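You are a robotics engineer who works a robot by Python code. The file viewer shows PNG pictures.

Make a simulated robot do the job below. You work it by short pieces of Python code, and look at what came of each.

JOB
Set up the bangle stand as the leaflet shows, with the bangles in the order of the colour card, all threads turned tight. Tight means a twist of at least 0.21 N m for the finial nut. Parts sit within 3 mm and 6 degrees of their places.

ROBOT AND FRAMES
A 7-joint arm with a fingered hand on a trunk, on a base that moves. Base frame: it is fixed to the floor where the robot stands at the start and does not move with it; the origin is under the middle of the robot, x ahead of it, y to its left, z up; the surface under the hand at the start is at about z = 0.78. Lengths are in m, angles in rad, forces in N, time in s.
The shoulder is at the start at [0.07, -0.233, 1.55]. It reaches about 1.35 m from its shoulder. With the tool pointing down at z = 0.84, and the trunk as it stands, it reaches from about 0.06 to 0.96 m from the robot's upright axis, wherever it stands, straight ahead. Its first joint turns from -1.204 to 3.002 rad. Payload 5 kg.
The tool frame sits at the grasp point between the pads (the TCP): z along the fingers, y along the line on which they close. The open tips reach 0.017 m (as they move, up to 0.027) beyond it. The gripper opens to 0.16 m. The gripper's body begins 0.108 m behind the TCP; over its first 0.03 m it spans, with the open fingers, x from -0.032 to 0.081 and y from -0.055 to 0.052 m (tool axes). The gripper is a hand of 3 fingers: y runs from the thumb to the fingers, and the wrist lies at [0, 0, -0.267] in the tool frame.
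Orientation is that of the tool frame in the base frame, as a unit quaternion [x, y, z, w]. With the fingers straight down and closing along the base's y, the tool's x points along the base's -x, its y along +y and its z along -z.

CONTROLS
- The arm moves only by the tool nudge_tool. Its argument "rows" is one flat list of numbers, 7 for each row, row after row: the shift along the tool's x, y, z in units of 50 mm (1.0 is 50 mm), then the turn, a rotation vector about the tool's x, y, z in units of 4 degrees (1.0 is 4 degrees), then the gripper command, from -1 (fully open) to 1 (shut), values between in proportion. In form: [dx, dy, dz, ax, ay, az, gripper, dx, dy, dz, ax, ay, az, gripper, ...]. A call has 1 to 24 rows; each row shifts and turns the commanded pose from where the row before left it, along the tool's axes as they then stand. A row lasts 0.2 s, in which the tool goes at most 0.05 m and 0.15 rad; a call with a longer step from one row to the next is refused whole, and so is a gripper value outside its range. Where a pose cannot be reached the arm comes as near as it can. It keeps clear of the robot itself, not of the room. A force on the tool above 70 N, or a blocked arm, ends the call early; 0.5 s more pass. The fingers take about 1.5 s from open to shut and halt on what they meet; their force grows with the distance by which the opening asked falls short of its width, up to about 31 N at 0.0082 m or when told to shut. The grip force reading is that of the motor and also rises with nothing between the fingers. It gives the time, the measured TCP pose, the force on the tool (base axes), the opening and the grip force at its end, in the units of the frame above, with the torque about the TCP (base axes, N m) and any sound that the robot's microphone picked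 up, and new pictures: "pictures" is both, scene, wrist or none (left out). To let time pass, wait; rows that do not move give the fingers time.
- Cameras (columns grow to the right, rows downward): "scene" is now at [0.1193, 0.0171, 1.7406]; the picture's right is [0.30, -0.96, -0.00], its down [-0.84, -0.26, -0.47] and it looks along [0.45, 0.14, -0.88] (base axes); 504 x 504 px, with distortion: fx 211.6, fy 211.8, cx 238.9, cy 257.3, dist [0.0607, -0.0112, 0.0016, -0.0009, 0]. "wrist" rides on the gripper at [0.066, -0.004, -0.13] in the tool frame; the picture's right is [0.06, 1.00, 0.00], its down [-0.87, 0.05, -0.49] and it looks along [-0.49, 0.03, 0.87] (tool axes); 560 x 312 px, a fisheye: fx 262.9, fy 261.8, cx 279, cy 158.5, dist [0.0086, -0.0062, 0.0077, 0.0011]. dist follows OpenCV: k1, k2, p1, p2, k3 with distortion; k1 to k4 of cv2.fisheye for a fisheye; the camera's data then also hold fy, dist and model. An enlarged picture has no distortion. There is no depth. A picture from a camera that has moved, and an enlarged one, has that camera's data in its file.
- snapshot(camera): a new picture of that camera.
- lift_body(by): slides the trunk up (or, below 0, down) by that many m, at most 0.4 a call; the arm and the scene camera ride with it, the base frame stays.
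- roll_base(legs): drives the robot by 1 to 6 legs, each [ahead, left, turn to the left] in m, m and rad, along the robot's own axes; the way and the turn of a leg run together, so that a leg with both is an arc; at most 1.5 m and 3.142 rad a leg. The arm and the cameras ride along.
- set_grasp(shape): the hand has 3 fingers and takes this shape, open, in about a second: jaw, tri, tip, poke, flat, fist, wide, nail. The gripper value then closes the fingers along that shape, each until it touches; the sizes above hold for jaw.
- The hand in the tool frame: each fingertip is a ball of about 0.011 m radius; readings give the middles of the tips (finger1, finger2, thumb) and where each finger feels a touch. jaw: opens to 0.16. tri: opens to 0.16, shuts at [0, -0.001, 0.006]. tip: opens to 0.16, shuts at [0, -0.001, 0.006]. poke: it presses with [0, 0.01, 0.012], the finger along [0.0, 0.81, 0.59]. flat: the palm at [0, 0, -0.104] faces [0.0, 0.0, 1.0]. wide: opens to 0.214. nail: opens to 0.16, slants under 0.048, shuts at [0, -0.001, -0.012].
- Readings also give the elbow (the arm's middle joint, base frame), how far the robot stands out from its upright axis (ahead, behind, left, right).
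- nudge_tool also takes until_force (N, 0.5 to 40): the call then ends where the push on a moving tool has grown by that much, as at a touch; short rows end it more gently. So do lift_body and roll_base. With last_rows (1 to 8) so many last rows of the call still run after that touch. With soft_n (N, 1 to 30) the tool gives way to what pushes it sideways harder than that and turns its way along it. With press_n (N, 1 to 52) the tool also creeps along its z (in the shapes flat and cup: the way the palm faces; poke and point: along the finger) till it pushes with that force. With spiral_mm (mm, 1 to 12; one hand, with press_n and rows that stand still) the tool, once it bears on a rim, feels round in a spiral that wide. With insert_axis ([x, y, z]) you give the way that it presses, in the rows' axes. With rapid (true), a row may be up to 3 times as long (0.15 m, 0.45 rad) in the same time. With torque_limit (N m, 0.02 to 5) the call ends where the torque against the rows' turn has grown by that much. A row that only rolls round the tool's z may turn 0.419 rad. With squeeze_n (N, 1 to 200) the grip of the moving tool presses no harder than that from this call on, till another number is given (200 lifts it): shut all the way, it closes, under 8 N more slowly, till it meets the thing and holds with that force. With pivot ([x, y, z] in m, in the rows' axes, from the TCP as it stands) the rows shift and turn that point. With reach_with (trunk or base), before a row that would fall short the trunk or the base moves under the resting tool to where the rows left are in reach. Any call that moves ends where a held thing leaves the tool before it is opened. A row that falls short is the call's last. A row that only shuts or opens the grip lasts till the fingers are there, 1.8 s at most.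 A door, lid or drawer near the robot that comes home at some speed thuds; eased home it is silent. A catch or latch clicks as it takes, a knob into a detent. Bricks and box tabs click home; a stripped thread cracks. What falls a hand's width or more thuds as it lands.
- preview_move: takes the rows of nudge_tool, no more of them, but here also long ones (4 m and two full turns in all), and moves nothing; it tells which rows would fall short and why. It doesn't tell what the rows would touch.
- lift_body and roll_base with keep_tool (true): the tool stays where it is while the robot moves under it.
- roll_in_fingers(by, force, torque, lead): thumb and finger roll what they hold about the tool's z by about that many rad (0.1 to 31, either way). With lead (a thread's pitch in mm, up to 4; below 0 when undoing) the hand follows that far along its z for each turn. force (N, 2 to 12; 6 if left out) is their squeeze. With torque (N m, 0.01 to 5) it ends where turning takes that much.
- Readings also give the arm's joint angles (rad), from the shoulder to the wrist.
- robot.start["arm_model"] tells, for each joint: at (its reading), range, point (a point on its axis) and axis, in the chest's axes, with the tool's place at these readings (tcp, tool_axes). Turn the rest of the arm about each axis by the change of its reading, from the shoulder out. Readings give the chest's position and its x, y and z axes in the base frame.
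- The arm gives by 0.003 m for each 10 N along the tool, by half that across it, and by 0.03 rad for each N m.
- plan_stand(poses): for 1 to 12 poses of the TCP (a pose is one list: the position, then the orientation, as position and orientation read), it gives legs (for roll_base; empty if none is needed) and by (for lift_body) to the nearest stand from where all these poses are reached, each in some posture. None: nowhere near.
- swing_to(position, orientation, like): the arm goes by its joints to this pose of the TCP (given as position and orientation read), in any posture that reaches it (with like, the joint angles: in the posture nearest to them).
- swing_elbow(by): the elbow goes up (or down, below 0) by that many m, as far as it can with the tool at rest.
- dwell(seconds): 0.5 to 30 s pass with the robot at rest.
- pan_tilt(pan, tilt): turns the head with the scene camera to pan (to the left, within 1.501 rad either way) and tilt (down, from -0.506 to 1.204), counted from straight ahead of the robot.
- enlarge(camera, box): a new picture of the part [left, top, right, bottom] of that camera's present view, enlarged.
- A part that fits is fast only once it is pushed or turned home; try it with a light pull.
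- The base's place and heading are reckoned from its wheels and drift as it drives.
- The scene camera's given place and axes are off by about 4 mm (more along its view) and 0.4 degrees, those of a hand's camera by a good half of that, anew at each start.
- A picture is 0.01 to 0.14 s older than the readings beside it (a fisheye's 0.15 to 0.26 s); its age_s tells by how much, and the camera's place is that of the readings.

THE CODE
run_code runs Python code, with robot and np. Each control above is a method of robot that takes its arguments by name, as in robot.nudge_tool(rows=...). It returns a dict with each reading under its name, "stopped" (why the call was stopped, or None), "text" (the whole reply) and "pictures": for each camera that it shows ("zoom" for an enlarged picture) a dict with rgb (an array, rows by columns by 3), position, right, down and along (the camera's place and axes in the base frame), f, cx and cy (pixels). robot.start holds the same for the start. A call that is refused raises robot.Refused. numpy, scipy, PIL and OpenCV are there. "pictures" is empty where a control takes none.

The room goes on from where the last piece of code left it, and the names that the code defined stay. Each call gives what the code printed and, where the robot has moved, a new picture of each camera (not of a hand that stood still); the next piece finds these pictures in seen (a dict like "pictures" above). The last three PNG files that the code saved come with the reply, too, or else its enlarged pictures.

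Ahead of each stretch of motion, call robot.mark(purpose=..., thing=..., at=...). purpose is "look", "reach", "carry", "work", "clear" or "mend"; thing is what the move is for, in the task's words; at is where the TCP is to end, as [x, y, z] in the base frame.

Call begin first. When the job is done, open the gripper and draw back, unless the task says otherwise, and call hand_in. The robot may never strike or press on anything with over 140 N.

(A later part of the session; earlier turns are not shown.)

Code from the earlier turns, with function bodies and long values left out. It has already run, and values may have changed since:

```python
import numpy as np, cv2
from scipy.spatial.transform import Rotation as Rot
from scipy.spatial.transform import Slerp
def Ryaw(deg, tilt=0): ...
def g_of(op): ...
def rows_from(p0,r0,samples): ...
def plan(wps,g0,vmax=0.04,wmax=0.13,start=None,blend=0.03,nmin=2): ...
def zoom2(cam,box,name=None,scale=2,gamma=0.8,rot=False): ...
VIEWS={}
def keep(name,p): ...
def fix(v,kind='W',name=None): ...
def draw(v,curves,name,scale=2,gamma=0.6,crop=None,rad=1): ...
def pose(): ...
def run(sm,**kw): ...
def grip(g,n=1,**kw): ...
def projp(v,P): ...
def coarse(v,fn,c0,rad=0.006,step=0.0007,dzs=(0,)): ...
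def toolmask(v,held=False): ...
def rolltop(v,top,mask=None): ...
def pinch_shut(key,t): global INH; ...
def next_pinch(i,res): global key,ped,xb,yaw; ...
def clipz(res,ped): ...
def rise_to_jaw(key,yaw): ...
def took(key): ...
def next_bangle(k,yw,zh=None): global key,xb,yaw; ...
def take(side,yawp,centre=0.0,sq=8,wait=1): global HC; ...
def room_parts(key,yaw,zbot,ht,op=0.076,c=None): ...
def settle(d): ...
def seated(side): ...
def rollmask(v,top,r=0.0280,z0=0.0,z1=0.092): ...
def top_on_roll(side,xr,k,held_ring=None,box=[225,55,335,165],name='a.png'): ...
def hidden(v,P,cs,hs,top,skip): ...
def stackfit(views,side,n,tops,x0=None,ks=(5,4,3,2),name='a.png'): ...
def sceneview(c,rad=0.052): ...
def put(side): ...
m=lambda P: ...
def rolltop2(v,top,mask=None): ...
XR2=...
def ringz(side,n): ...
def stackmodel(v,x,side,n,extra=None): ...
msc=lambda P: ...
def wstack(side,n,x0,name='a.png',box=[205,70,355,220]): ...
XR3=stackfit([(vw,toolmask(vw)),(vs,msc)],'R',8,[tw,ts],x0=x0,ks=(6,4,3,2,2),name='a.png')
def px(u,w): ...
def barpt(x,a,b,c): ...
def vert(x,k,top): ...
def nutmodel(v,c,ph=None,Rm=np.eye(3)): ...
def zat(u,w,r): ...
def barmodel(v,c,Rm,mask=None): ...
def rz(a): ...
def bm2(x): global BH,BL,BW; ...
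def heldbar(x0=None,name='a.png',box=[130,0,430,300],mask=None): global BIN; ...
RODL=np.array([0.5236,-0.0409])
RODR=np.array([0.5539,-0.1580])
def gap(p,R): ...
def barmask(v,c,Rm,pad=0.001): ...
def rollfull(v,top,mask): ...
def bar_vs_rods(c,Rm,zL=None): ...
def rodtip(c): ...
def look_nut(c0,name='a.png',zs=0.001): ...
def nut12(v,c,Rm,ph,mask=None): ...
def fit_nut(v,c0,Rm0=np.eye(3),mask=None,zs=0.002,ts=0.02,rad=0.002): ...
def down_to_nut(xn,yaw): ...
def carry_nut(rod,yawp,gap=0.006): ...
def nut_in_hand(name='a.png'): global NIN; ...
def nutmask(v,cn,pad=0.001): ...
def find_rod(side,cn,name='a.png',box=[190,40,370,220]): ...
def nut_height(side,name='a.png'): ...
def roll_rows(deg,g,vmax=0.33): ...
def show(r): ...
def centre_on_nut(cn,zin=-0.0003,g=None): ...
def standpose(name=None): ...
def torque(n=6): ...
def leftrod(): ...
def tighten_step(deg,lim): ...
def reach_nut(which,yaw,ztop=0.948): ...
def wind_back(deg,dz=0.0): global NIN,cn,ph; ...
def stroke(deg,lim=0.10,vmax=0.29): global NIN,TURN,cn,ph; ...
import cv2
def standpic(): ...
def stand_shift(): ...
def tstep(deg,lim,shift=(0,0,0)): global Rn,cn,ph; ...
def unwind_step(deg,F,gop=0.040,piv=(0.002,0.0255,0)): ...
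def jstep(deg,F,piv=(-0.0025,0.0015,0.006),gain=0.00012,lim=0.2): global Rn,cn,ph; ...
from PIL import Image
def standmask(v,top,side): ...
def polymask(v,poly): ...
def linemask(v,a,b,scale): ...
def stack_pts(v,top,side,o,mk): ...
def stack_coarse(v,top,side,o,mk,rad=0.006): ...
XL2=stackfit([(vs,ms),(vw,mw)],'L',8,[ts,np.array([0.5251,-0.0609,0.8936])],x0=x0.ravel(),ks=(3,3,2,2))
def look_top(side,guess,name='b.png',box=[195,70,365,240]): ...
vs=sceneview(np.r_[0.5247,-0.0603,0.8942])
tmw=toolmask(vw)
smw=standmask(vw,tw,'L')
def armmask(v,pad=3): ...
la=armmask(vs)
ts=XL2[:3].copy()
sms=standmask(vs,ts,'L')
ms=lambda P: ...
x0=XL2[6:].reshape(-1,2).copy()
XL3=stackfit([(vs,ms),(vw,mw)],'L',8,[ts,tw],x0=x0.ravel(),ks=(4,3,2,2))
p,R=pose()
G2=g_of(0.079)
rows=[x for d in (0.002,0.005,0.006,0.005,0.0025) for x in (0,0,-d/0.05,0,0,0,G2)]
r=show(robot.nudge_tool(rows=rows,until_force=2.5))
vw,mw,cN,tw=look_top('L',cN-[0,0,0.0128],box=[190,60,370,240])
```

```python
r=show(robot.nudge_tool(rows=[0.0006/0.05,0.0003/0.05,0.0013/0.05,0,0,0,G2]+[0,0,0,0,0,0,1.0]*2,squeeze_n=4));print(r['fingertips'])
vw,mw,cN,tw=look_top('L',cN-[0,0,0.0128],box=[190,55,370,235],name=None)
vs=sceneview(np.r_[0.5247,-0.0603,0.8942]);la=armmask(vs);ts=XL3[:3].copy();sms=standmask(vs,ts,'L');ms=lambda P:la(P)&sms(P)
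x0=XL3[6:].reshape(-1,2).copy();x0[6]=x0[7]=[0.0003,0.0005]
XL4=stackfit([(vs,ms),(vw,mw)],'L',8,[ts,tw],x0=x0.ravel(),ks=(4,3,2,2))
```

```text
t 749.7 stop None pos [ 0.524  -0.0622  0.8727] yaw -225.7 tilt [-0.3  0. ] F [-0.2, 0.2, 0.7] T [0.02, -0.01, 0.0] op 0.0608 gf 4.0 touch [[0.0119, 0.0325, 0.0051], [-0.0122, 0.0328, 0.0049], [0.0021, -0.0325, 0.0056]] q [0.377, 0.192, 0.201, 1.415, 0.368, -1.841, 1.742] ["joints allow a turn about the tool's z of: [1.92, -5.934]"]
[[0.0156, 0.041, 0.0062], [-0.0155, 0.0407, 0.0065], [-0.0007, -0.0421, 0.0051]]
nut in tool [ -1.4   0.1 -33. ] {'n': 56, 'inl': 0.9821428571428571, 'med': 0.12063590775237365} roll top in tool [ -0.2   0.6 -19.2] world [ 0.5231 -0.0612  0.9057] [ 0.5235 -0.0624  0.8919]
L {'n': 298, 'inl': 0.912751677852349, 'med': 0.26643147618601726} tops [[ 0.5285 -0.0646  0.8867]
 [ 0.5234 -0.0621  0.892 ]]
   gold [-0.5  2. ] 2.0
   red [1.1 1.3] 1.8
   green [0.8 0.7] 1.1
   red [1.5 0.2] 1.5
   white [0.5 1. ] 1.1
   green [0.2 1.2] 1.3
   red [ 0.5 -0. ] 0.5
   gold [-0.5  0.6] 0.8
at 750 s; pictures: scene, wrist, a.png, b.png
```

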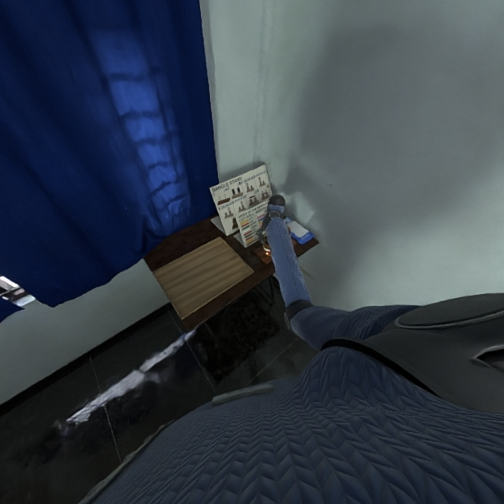

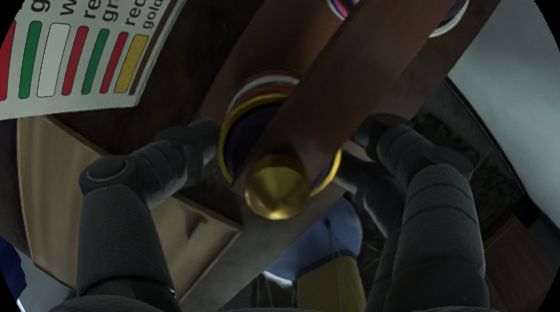

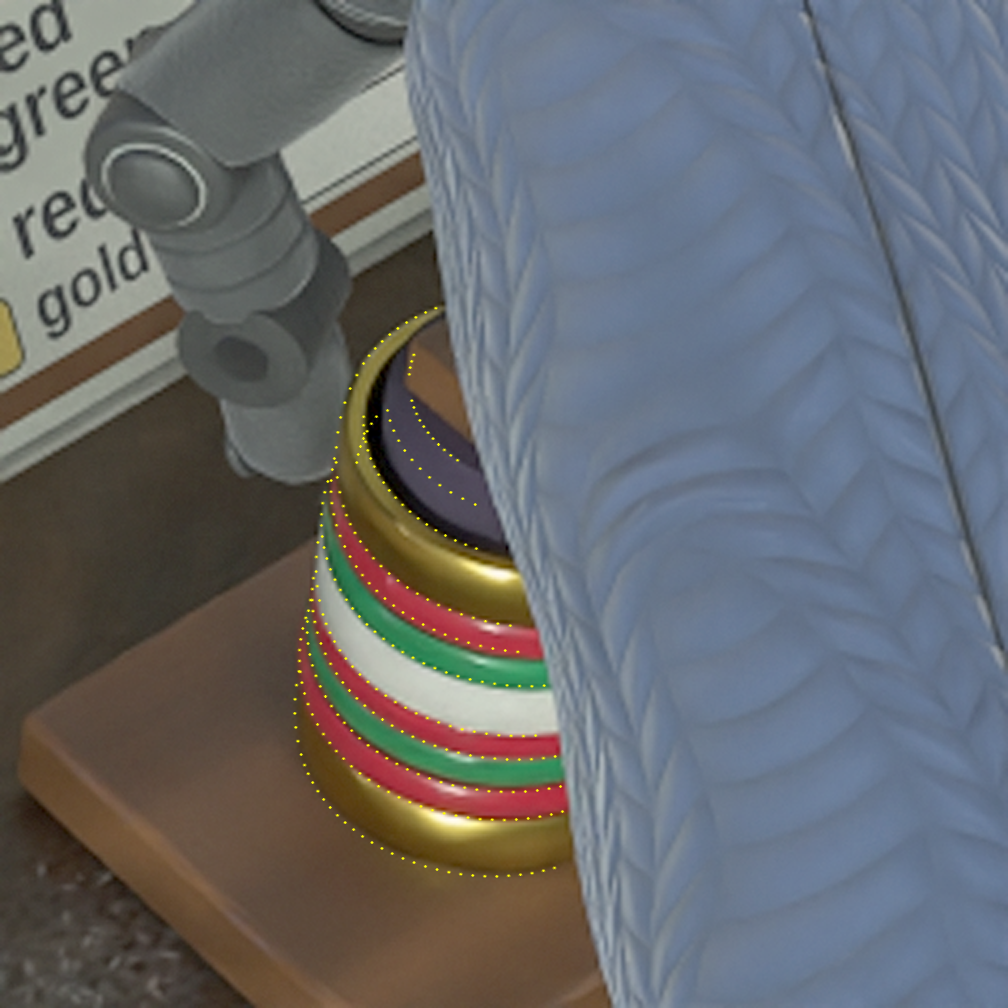

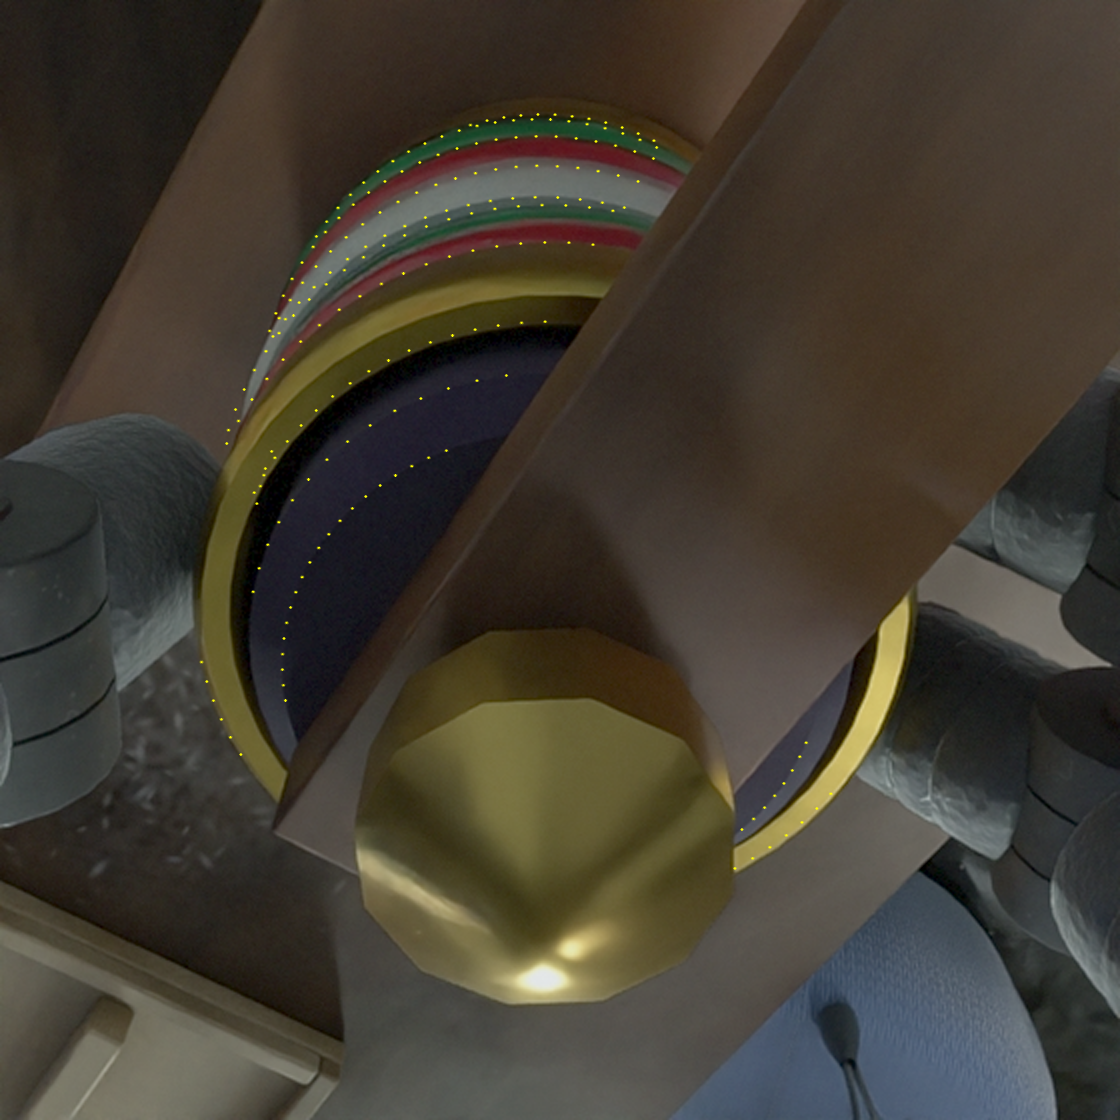

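```python
p,R=pose()
robot.mark(purpose='clear',thing='bangle stand',at=[float(p[0]),float(p[1]),0.958])
r=grip(g_of(0.088),squeeze_n=16)
p,R=pose();G3=g_of(0.088)
sm=plan([(np.r_[p[:2],0.937],R,G3),(np.r_[p[:2],0.958],Ryaw(-198),G3)],G3,vmax=0.022,wmax=0.13,blend=0.005)
pv=robot.preview_move(rows=rows_from(p,R,sm))['text'];print(len(sm),pv,[ (round(s[0][2],3),round(float(np.degrees((s[1]*R.inv()).magnitude())),1)) for s in sm])
if 'every row' in pv:
    r=run(sm)
    vwR=fix(keep('stkR',zoom2('wrist',[335,0,465,110],'b.png',gamma=0.7)),'W')
    zoom2('scene',[245,215,305,275],'a.png')
```

```text
t 751.0 stop None pos [ 0.5239 -0.0621  0.8729] F [-0.4, 0.3, 0.1] T [0.04, -0.04, -0.02] op 0.0878 gf 0.1 tips [[0.0145, 0.0541, 0.0075], [-0.0149, 0.0538, 0.0072], [0.0, -0.056, 0.0052]] touch None []
9 every row is in reach
fingertips at the last pose, as now bent (base frame): [[0.522, -0.117, 0.951], [0.494, -0.108, 0.951], [0.542, -0.008, 0.954]] [(np.float64(0.88), 0.0), (np.float64(0.897), 0.0), (np.float64(0.917), 0.0), (np.float64(0.936), 0.2), (np.float64(0.942), 7.0), (np.float64(0.948), 13.9), (np.float64(0.953), 20.8), (np.float64(0.956), 25.7), (np.float64(0.958), 27.7)]
t 753.3 stop None pos [ 0.5232 -0.0608  0.9584] rd [ 1.4  0.4 -0.2] err [-0.7  1.3  0.4] rot [ 0.28 -0.39 -0.05] F [-0.6, 0.0, 0.8] T [-0.02, 0.01, 0.01] op 0.0882 gf 0.1 touch None []
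at 753 s; pictures: scene, wrist, b.png, a.png
```

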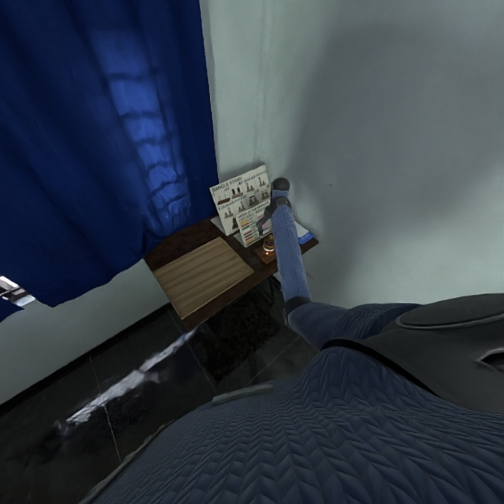

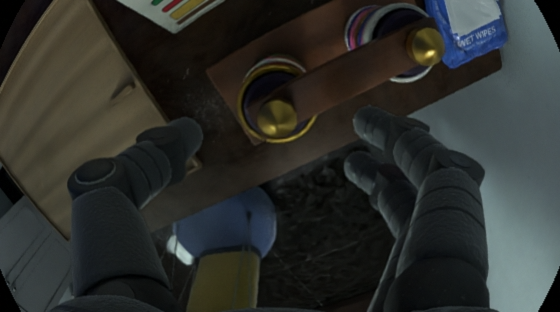

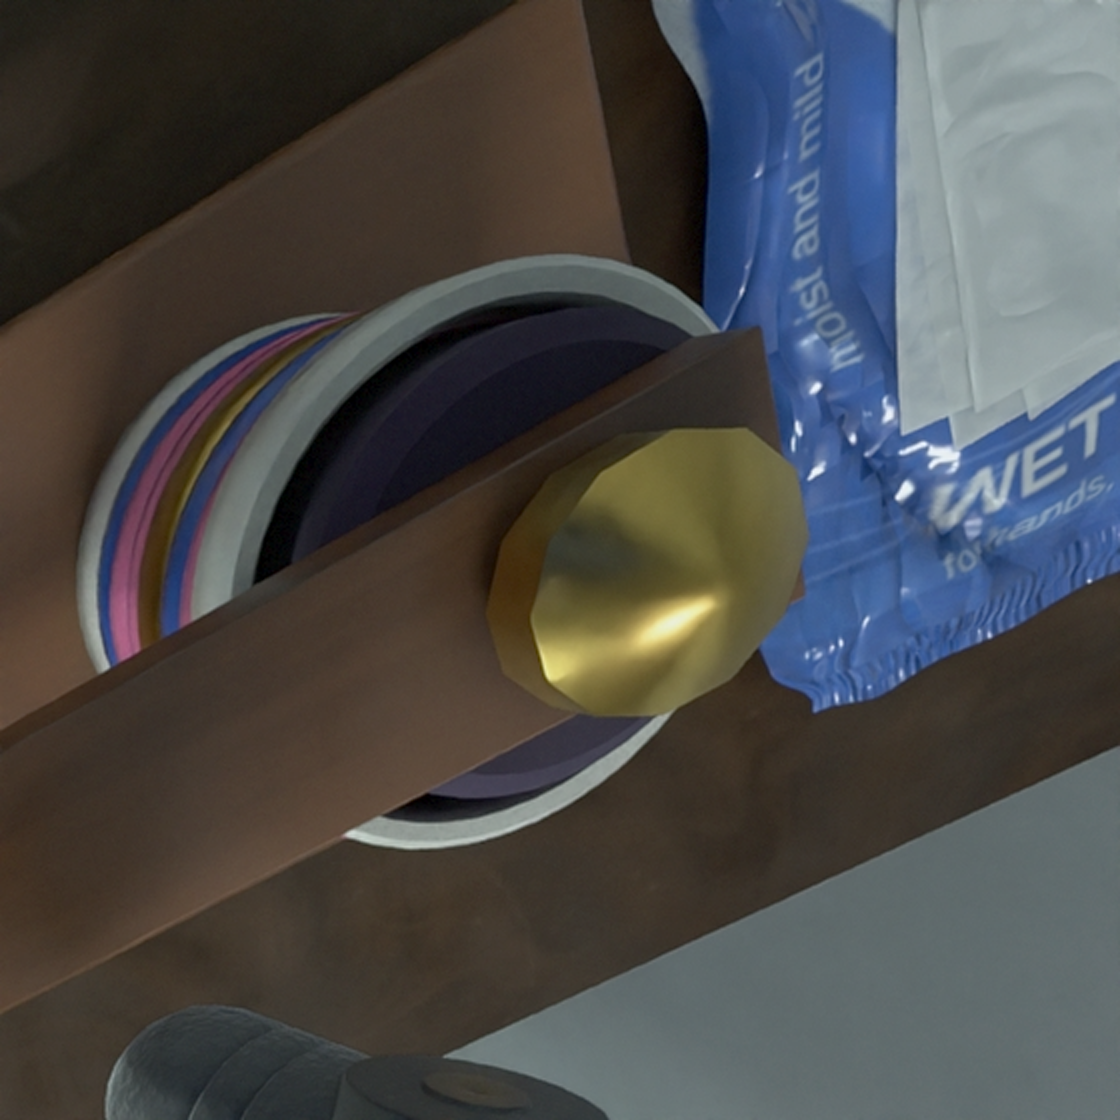

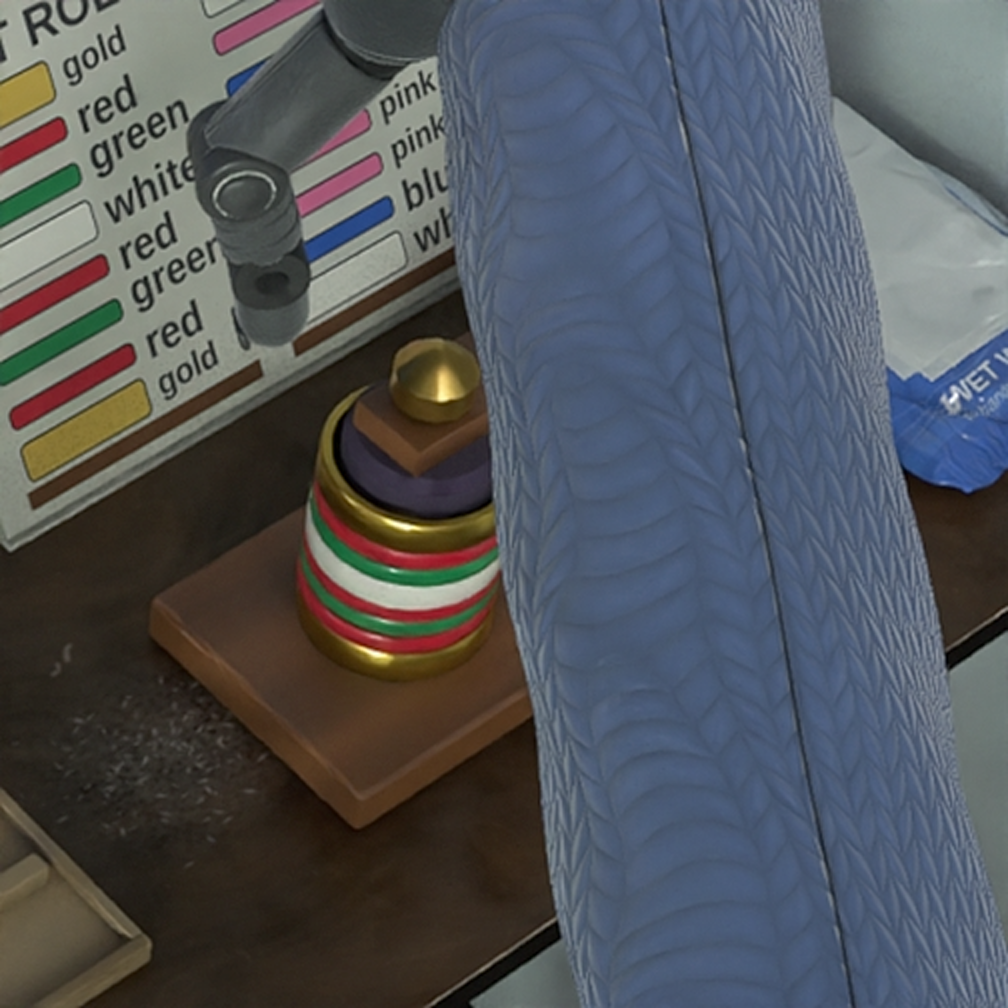

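```python
c3,R3,p3,info=fit_nut(vwR,np.array([0.5537,-0.1799,0.9068]),rad=0.004,ts=0.02);print('right nut',c3,np.degrees(p3),info)
g=c3-[0,0,0.0128];smk=standmask(vwR,g,'R');tmk=toolmask(vwR);mR=lambda P:smk(P)&tmk(P)
tR=coarse(vwR,lambda c:rolltop(vwR,c,mR),g,rad=0.002,step=0.0004,dzs=(-0.001,0,0.001));print(tR)
print(np.round(XR3[-16:].reshape(-1,2)*1000,1).tolist())
XR4=stackfit([(vwR,mR)],'R',8,[tR],x0=XR3[-16:],ks=(4,3,2,2),name='c.png')
vwL,mL,cN,tw=look_top('L',np.array([0.5240,-0.061,0.8935]),box=[225,45,335,155],name=None)
vs=sceneview(np.r_[0.5247,-0.0603,0.8942]);la=armmask(vs);ts=XL4[:3].copy();sms=standmask(vs,ts,'L');ms=lambda P:la(P)&sms(P)
x0=XL4[6:].reshape(-1,2).copy();x0[0]=[0.0008,0.0006]
XL5=stackfit([(vs,ms),(vwL,mL)],'L',8,[ts,tw],x0=x0.ravel(),ks=(3,3,2,2))
```

```text
right nut [ 0.5536 -0.1782  0.9059] 1.3726222946034652 {'n': 61, 'inl': 1.0, 'med': 0.07829805495536901}
[ 0.554  -0.1766  0.8941]
[[0.8, 0.6], [-0.1, 0.2], [0.4, 0.7], [-0.1, 0.4], [-0.8, -0.5], [-0.4, -0.1], [-0.2, -0.0], [0.3, 1.5]]
R {'n': 182, 'inl': 0.8681318681318682, 'med': 0.21384267577413657} tops [[ 0.5541 -0.1765  0.8943]]
   white [0.6 1.4] 1.5
   blue [0.7 0.4] 0.8
   pink [-0.2  1.3] 1.3
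   pink [ 0.7 -0.7] 1.0
   gold [-1.2 -1.8] 2.2
   blue [-1.9  2. ] 2.8
   pink [-0.8 -0.2] 0.8
   white [-0.5  1.9] 2.0
nut in tool [-0.9 -0.6 52.8] {'n': 51, 'inl': 1.0, 'med': 0.12665405948578942} roll top in tool [-0.5 -0.3 65.6] world [ 0.5228 -0.0597  0.9057] [ 0.5232 -0.0601  0.8929]
L {'n': 469, 'inl': 0.8763326226012793, 'med': 0.30425778415770216} tops [[ 0.524  -0.0616  0.8923]
 [ 0.5234 -0.06    0.8936]]
   gold [0.2 0.7] 0.8
   red [1.1 0.5] 1.2
   green [2.  0.1] 2.0
   red [1.5 0.2] 1.5
   white [0.5 0.6] 0.8
   green [-0.8  1.4] 1.6
   red [ 0.7 -0.4] 0.8
   gold [-0.8  0.6] 0.9
at 753 s; pictures: c.png, a.png, b.png
```

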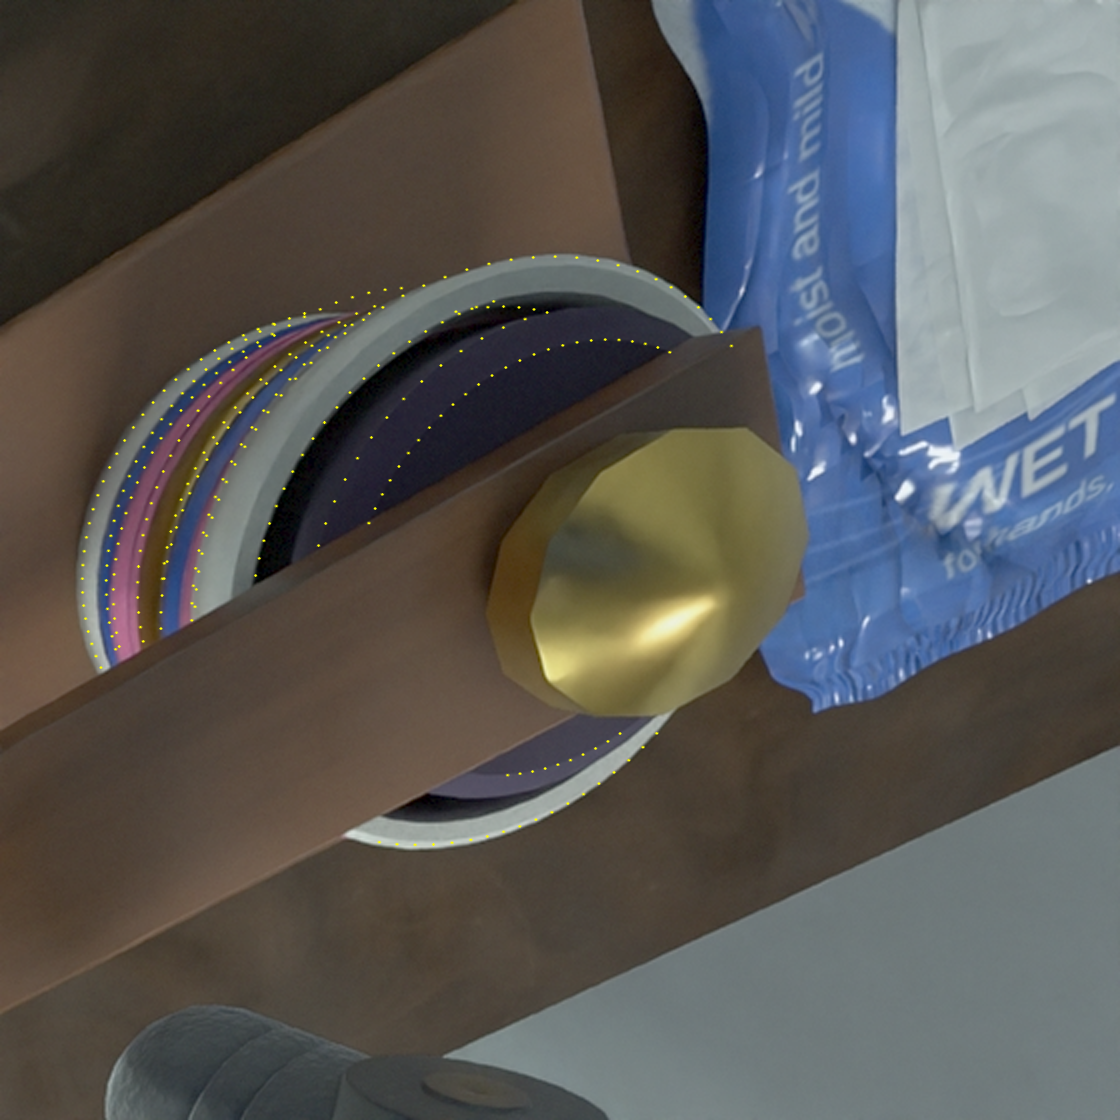

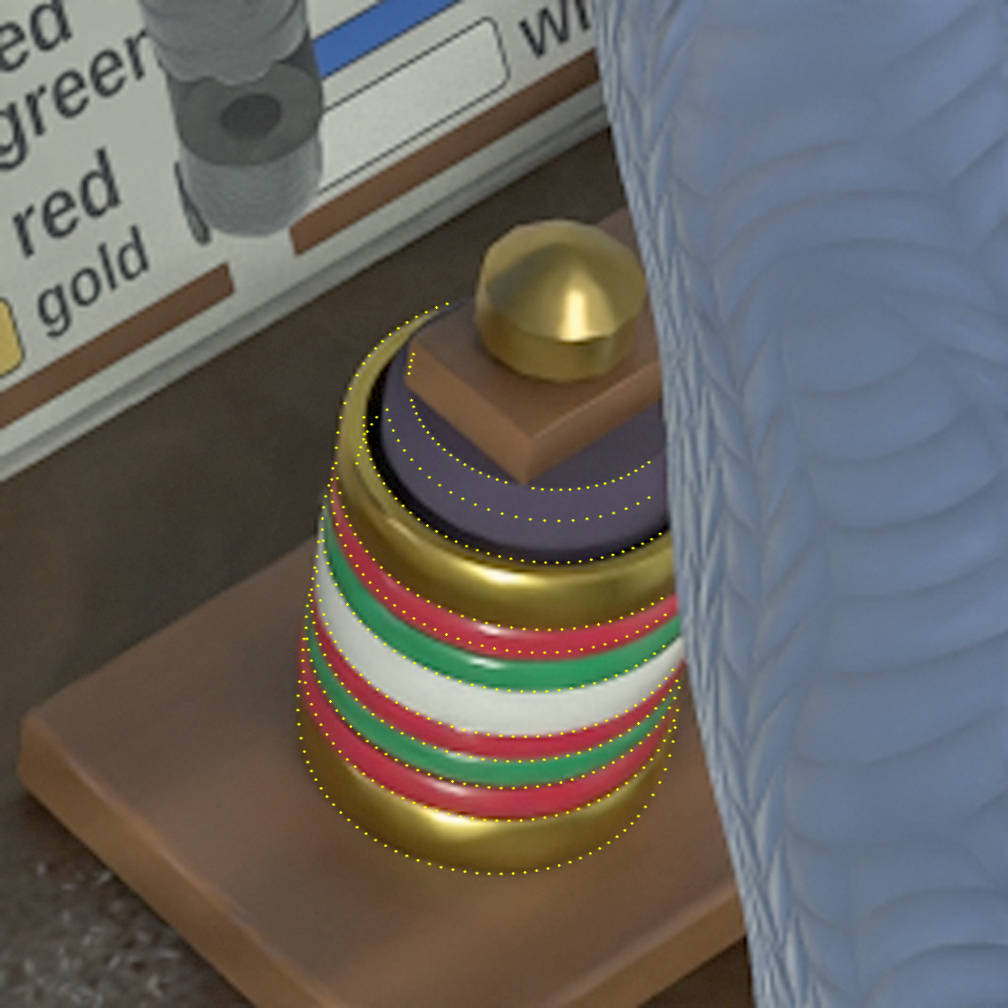

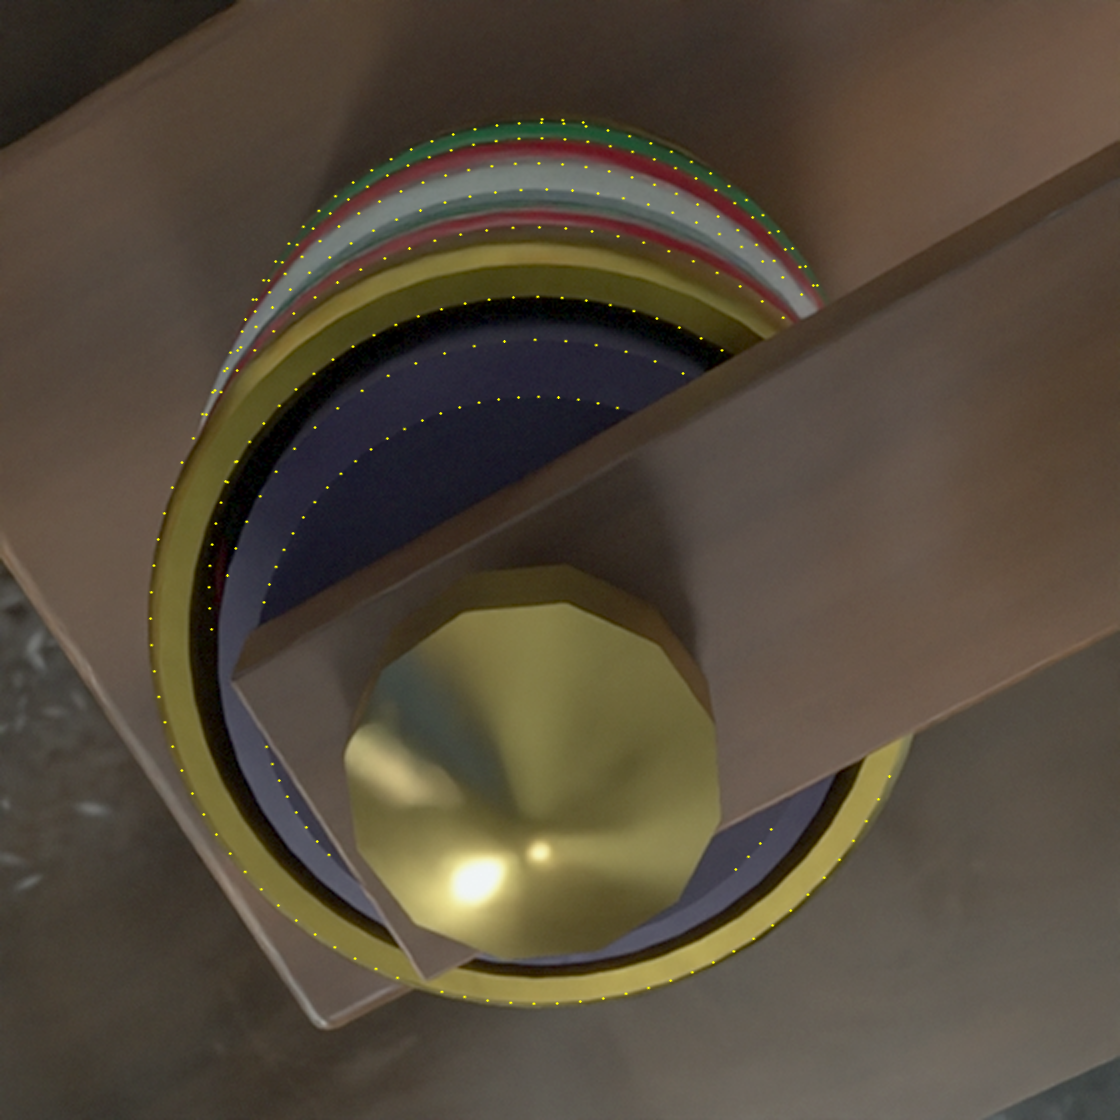

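```python
p,R=pose();G3=g_of(0.088)
end=np.array([0.46,0.20,0.955])
sm=plan([(np.array([0.497,0.02,0.958]),Ryaw(-170),G3),(end,Ryaw(-125),-1.0)],G3,vmax=0.04,wmax=0.14,blend=0.03)
pv=robot.preview_move(rows=rows_from(p,R,sm))['text'];print(len(sm),pv)
best=1
for i in range(len(sm)):
    a=(p,R,G3) if i==0 else sm[i-1];b=sm[i]
    for f in np.linspace(0,1,5):
        q=a[0]*(1-f)+b[0]*f;Rq=Slerp([0,1],Rot.concatenate([a[1],b[1]]))(f);y=(1-(a[2]*(1-f)+b[2]*f))*0.04+0.011
        for t in ([0.015,y,0.008],[-0.015,y,0.008],[0,-y,0.008]):
            w=q+Rq.apply(t)
            for n_ in ([0.524,-0.061,0.917],[0.554,-0.179,0.917]): best=min(best,np.linalg.norm(w-n_)-0.014-0.013)
print('least room to the nuts',round(best,4))
if 'every row' in pv and best>0.008:
    robot.mark(purpose='clear',thing='bangle stand',at=[float(x) for x in end])
    r=run(sm,squeeze_n=200)
    zoom2('scene',[245,210,310,275],'b.png')
```

```text
11 would fall short: row 5, 6, 7, 9 (row 5: joint 6 at its end (1 is at the shoulder); short by 0.025 m and 0.122 rad; another posture of the arm reaches the last pose; with reach_with the robot looks for a place from which the rows are in reach)
fingertips at the last pose, as now bent (base frame): [[0.515, 0.181, 0.947], [0.498, 0.156, 0.947], [0.416, 0.232, 0.949]]
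least room to the nuts 0.0062
at 753 s; pictures: scene, wrist
```

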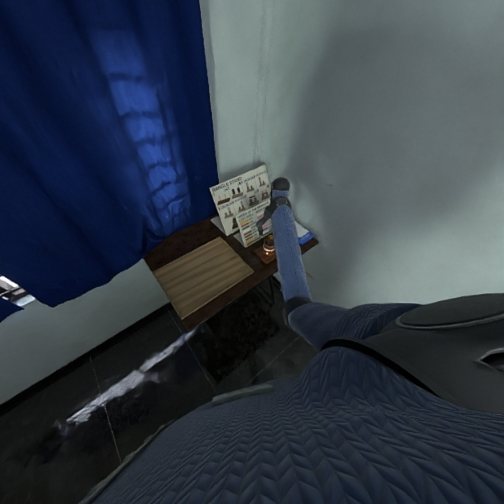

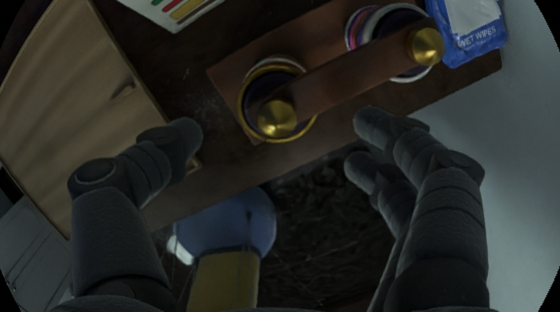

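```python
p,R=pose();G3=g_of(0.088)
def tipped(yaw,deg,d=(0.97,-0.22)):
    d=np.array([d[0],d[1],0.]);d/=np.linalg.norm(d);return Rot.from_rotvec(np.cross([0,0,-1],d)*np.radians(deg))*Ryaw(yaw)
def room_to_nuts(sm):
    best=1
    for i in range(len(sm)):
        a=(p,R,G3) if i==0 else sm[i-1];b=sm[i]
        for f in np.linspace(0,1,5):
            q=a[0]*(1-f)+b[0]*f;Rq=Slerp([0,1],Rot.concatenate([a[1],b[1]]))(f);y=(1-(a[2]*(1-f)+b[2]*f))*0.04+0.011
            for t in ([0.015,y,0.008],[-0.015,y,0.008],[0,-y,0.008]):
                w=q+Rq.apply(t)
                for n_ in ([0.524,-0.061,0.917],[0.554,-0.179,0.917]): best=min(best,np.linalg.norm(w-n_)-0.014-0.013)
    return best
end=np.array([0.47,0.20,0.99])
sm=plan([(np.array([0.508,0.0,0.982]),tipped(-180,12),G3),(end,tipped(-140,26,(1,0)),-1.0)],G3,vmax=0.04,wmax=0.13,blend=0.03)
pv=robot.preview_move(rows=rows_from(p,R,sm))['text'];best=room_to_nuts(sm);print(len(sm),pv,round(best,4))
if 'every row' in pv and best>0.012:
    robot.mark(purpose='clear',thing='bangle stand',at=[float(x) for x in end])
    r=run(sm,squeeze_n=200)
    zoom2('scene',[245,210,310,275],'b.png')
```

```text
11 every row is in reach
fingertips at the last pose, as now bent (base frame): [[0.517, 0.168, 1.003], [0.496, 0.149, 0.993], [0.442, 0.243, 0.969]] 0.0272
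t 756.0 stop None pos [0.4748 0.1973 0.9907] rd [-1.3  0.1  0.4] err [ 4.8 -2.7  0.7] rot [-0.43  0.13 -0.28] F [0.4, 0.4, -0.8] T [0.02, -0.02, 0.01] op 0.1593 gf 0.1 touch None []
at 756 s; pictures: scene, wrist, b.png
```

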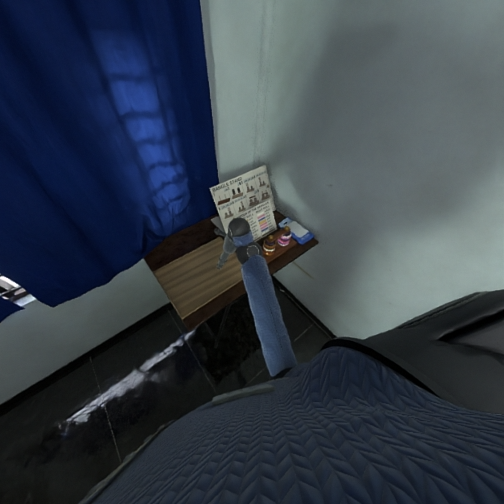

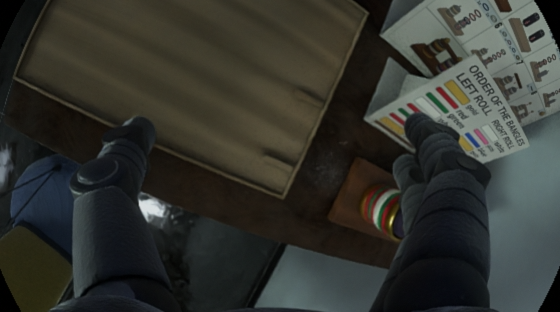

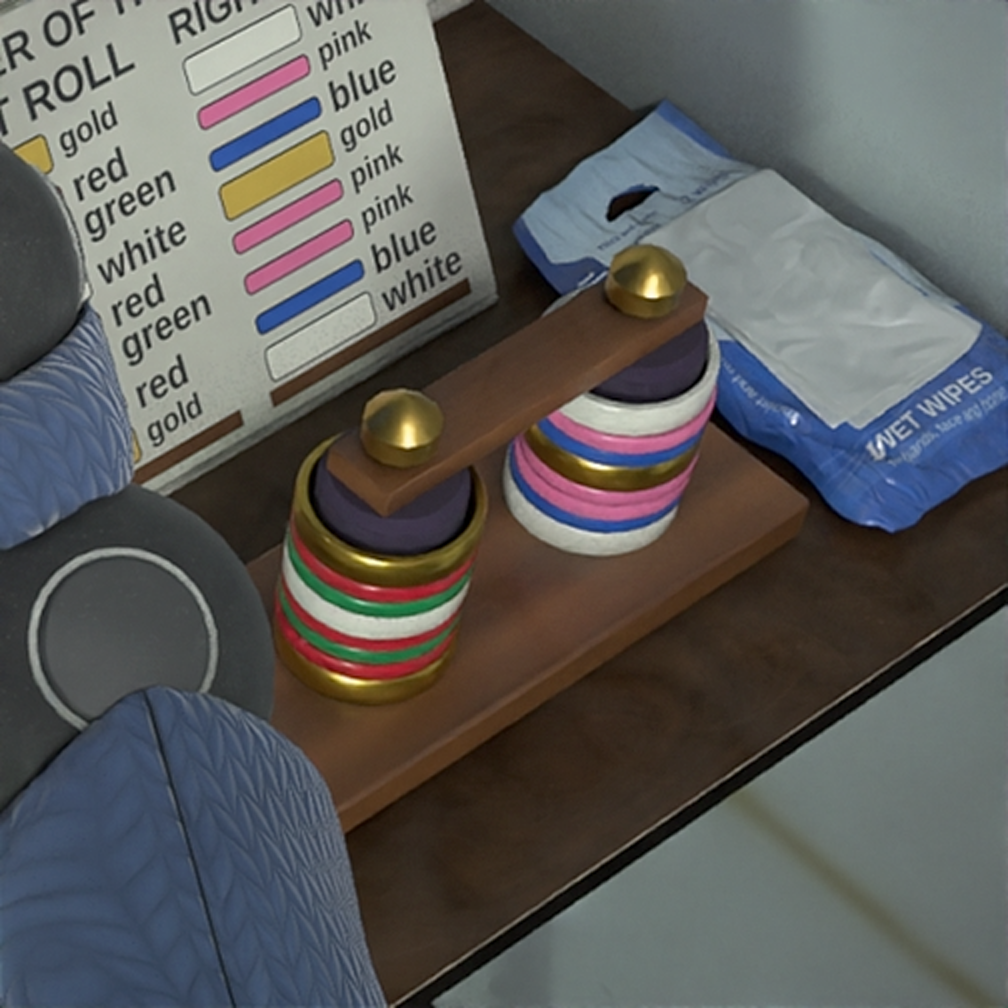

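```python
gR=np.array([0.5540,-0.1780,0.8942])
vsR=sceneview(gR);smR=standmask(vsR,gR,'R')
x0=XR3[-16:].reshape(-1,2)
tsR=stack_coarse(vsR,gR,'R',x0,smR,rad=0.004);print(tsR);smR=standmask(vsR,tsR,'R')
XR5=stackfit([(vsR,smR)],'R',8,[tsR],x0=x0.ravel(),ks=(3,3,2,2),name='a.png')
XR6=stackfit([(vsR,smR),(vwR,mR)],'R',8,[XR5[:3],XR4[:3]],x0=XR5[3:],ks=(2,2),name=None)
Image.fromarray(vsR['rgb']).resize((1008,1008),Image.BICUBIC).save('b.png')
zoom2('wrist',[370,0,560,190],'c.png',gamma=0.8)
print('stand moved',np.round((np.array([0.5236,-0.0605])-RODL)*1000,1),np.round((gR[:2]-RODR)*1000,1))
```

```text
[ 0.5516 -0.176   0.8942]
R {'n': 333, 'inl': 0.954954954954955, 'med': 0.19513845785357375} tops [[ 0.5482 -0.1738  0.8996]]
   white [1.5 1.3] 2.0
   blue [0.4 1.3] 1.4
   pink [-0.7  1.4] 1.6
   pink [-1.1  1.3] 1.7
   gold [-1.1  1. ] 1.5
   blue [-1.5  1.3] 2.0
   pink [-2.2  1.3] 2.5
   white [-0.8  1.9] 2.1
R {'n': 487, 'inl': 0.9158110882956879, 'med': 0.22277657258517677} tops [[ 0.5487 -0.1744  0.8989]
 [ 0.554  -0.1766  0.8941]]
   white [1.4 1.5] 2.1
   blue [0.3 1.6] 1.6
   pink [-0.8  1.6] 1.8
   pink [-1.2  1.5] 1.9
   gold [-1.1  1.3] 1.7
   blue [-1.6  1.7] 2.3
   pink [-2.3  1.4] 2.7
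   white [-0.9  2.2] 2.4
stand moved [  0.  -19.6] [  0.1 -20. ]
at 756 s; pictures: a.png, b.png, c.png
```

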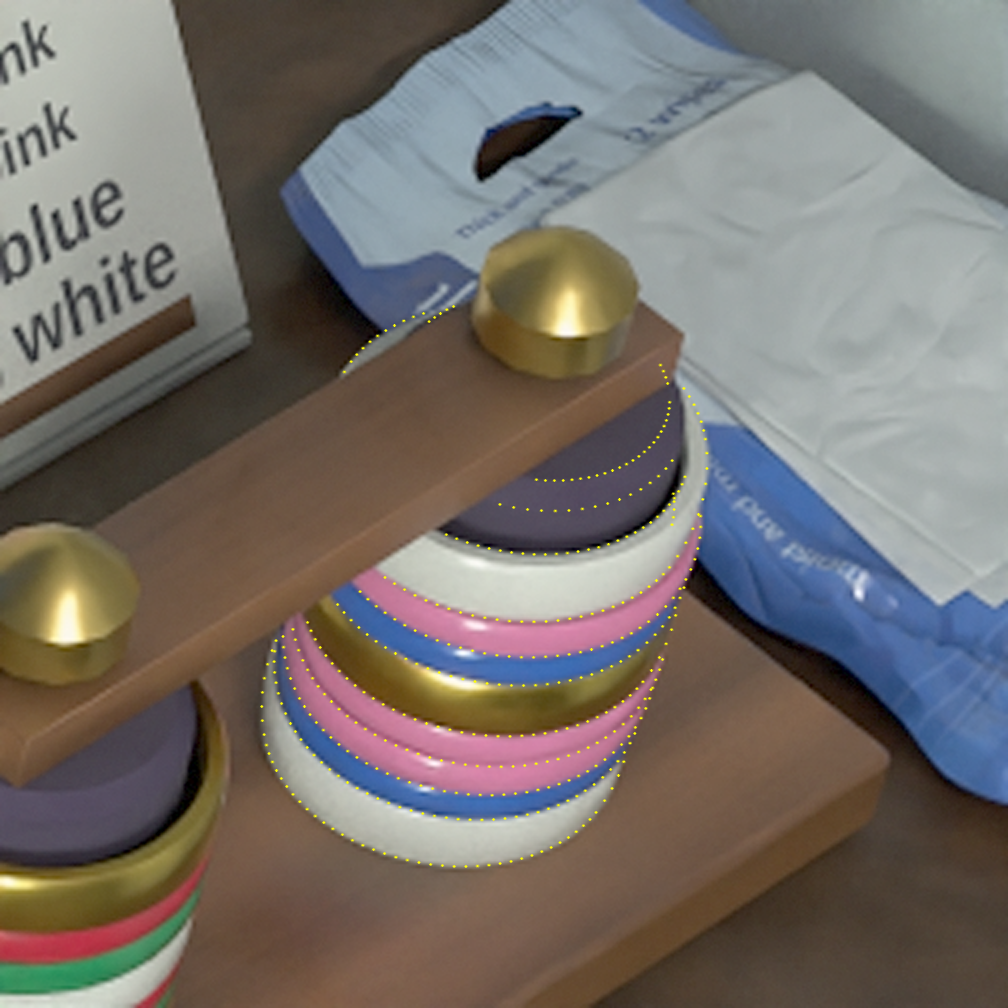

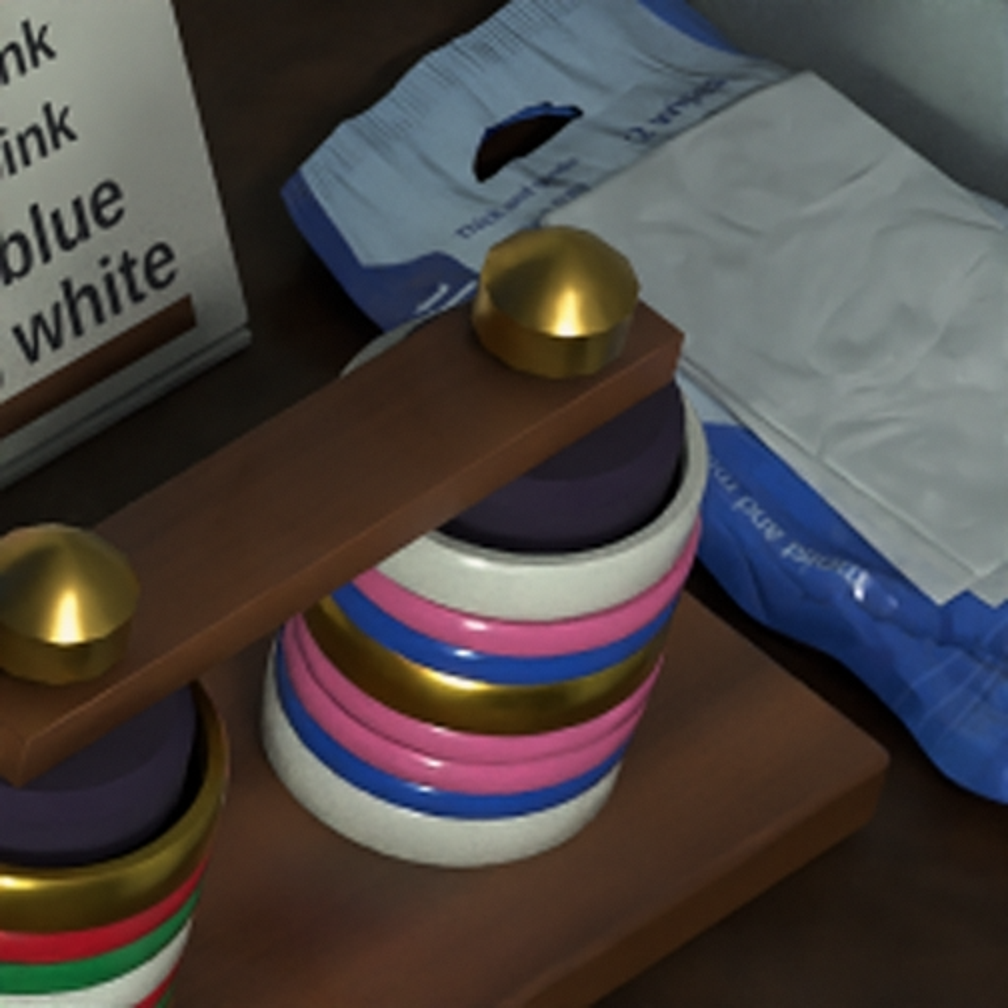

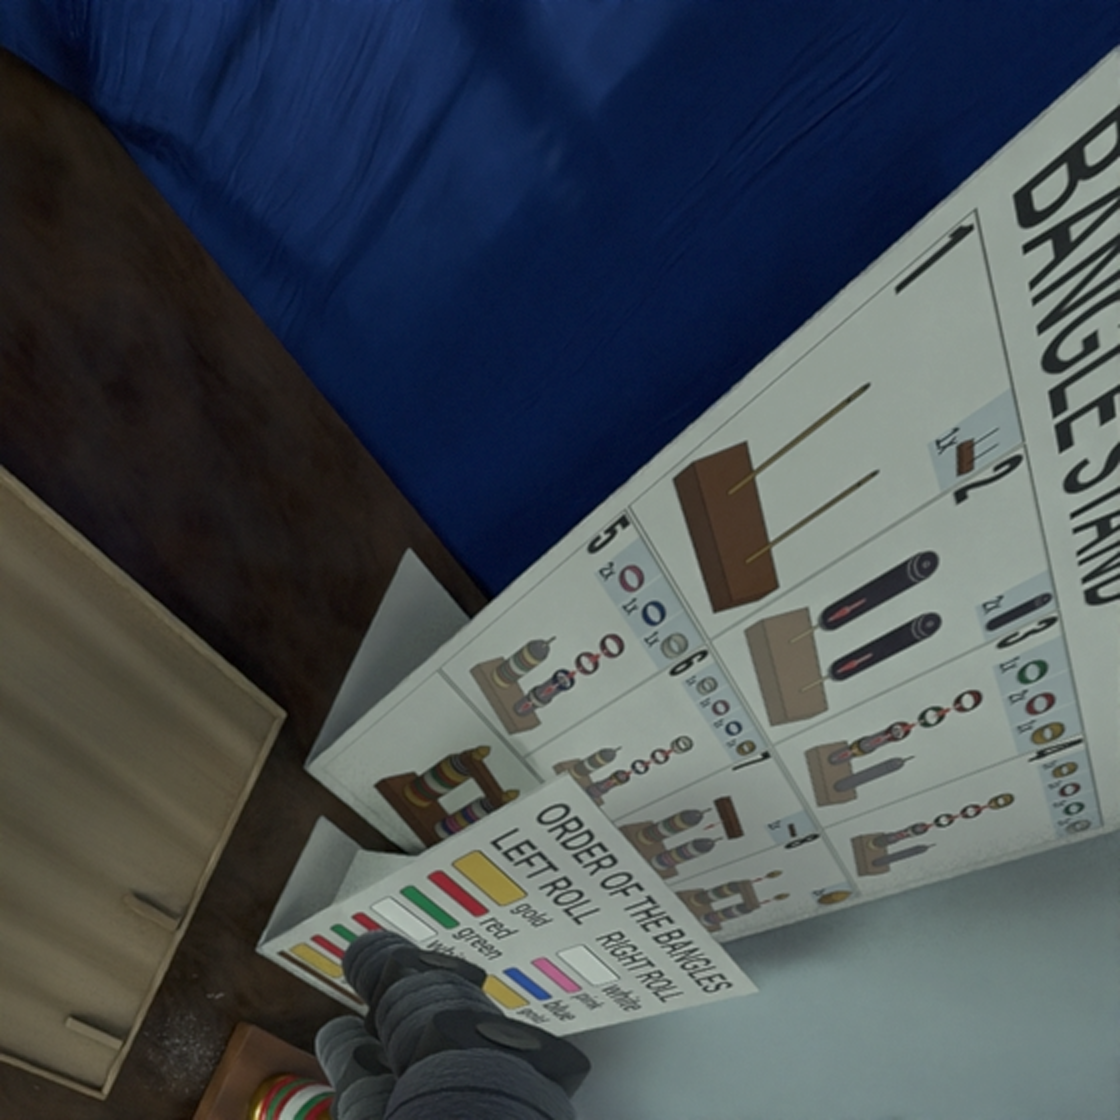

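```python
print(list(VIEWS.keys())[-40:])
print(XR3[:-16].round(4),XR2[:-16].round(4) if len(XR2)>16 else None)
# nut in the head camera's view as the reference of the rod's axis
cS,RS_,phS,info=fit_nut(vsR,XR5[:3]+[0,0,0.0128],rad=0.003,ts=0.005,zs=0.0005);print('scene nut',cS,info,'roll',XR5[:3])
o=vsR['position'];d=(cS-o);d/=np.linalg.norm(d);cross=np.array([-d[1],d[0],0]);cross/=np.linalg.norm(cross);print('cross dir',cross)
def at_z(c,z,o): return o+(c-o)*(z-o[2])/(c[2]-o[2])
for dzn in (0.012,0.0128,0.0136):
    n_=at_z(cS,XR5[2]+dzn,o);print(dzn,'roll - nut (scene)',((XR5[:2]-n_[:2])*1000).round(1),'cross',round(float((XR5[:3]-n_)@cross*1000),2))
    ow=vwR['position'];n2=at_z(c3,XR4[2]+dzn,ow);print('     roll - nut (wrist)',((XR4[:2]-n2[:2])*1000).round(1))
P,T,k=nut12(vsR,cS,RS_,phS,None);draw(vsR,[P[k]],'a.png',scale=2)
```

```text
['B7', 'W3b', 'W3r', 'W4', 'W5', 'W6', 'W7', 'W7b', 'W7c', 'W7d', 'W8', 'W9', 'W10', 'W11', 'W12', 'W13', 'W13c', 'W14', 'W15', 'tmp', 'Wn', 'tmp2', 'nutA', 'barA', 'wideA', 'nutB', 'barB', 'wideB', 'wideC', 'thread', 'leaf', 'stkR', 'stk', 'Sbar', 'barC', 'holeL', 'holeR', 'tipR', 'nutH', 'nutR']
[ 0.5524 -0.1576  0.8946  0.5559 -0.1588  0.8902] [ 0.5517 -0.1579  0.8926  0.5457 -0.1504  0.9033]
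scene nut [ 0.5678 -0.1903  0.8914] {'n': 61, 'inl': 0.9836065573770492, 'med': 0.13191284021624977} roll [ 0.5482 -0.1738  0.8996]
cross dir [0.6531 0.7573 0.    ]
0.012 roll - nut (scene) [-3.1  2.3] cross -0.31
     roll - nut (wrist) [0.4 1.5]
0.0128 roll - nut (scene) [-2.4  1.7] cross -0.31
     roll - nut (wrist) [0.3 1. ]
0.0136 roll - nut (scene) [-1.8  1.1] cross -0.31
     roll - nut (wrist) [0.1 0.6]
at 756 s; pictures: a.png
```

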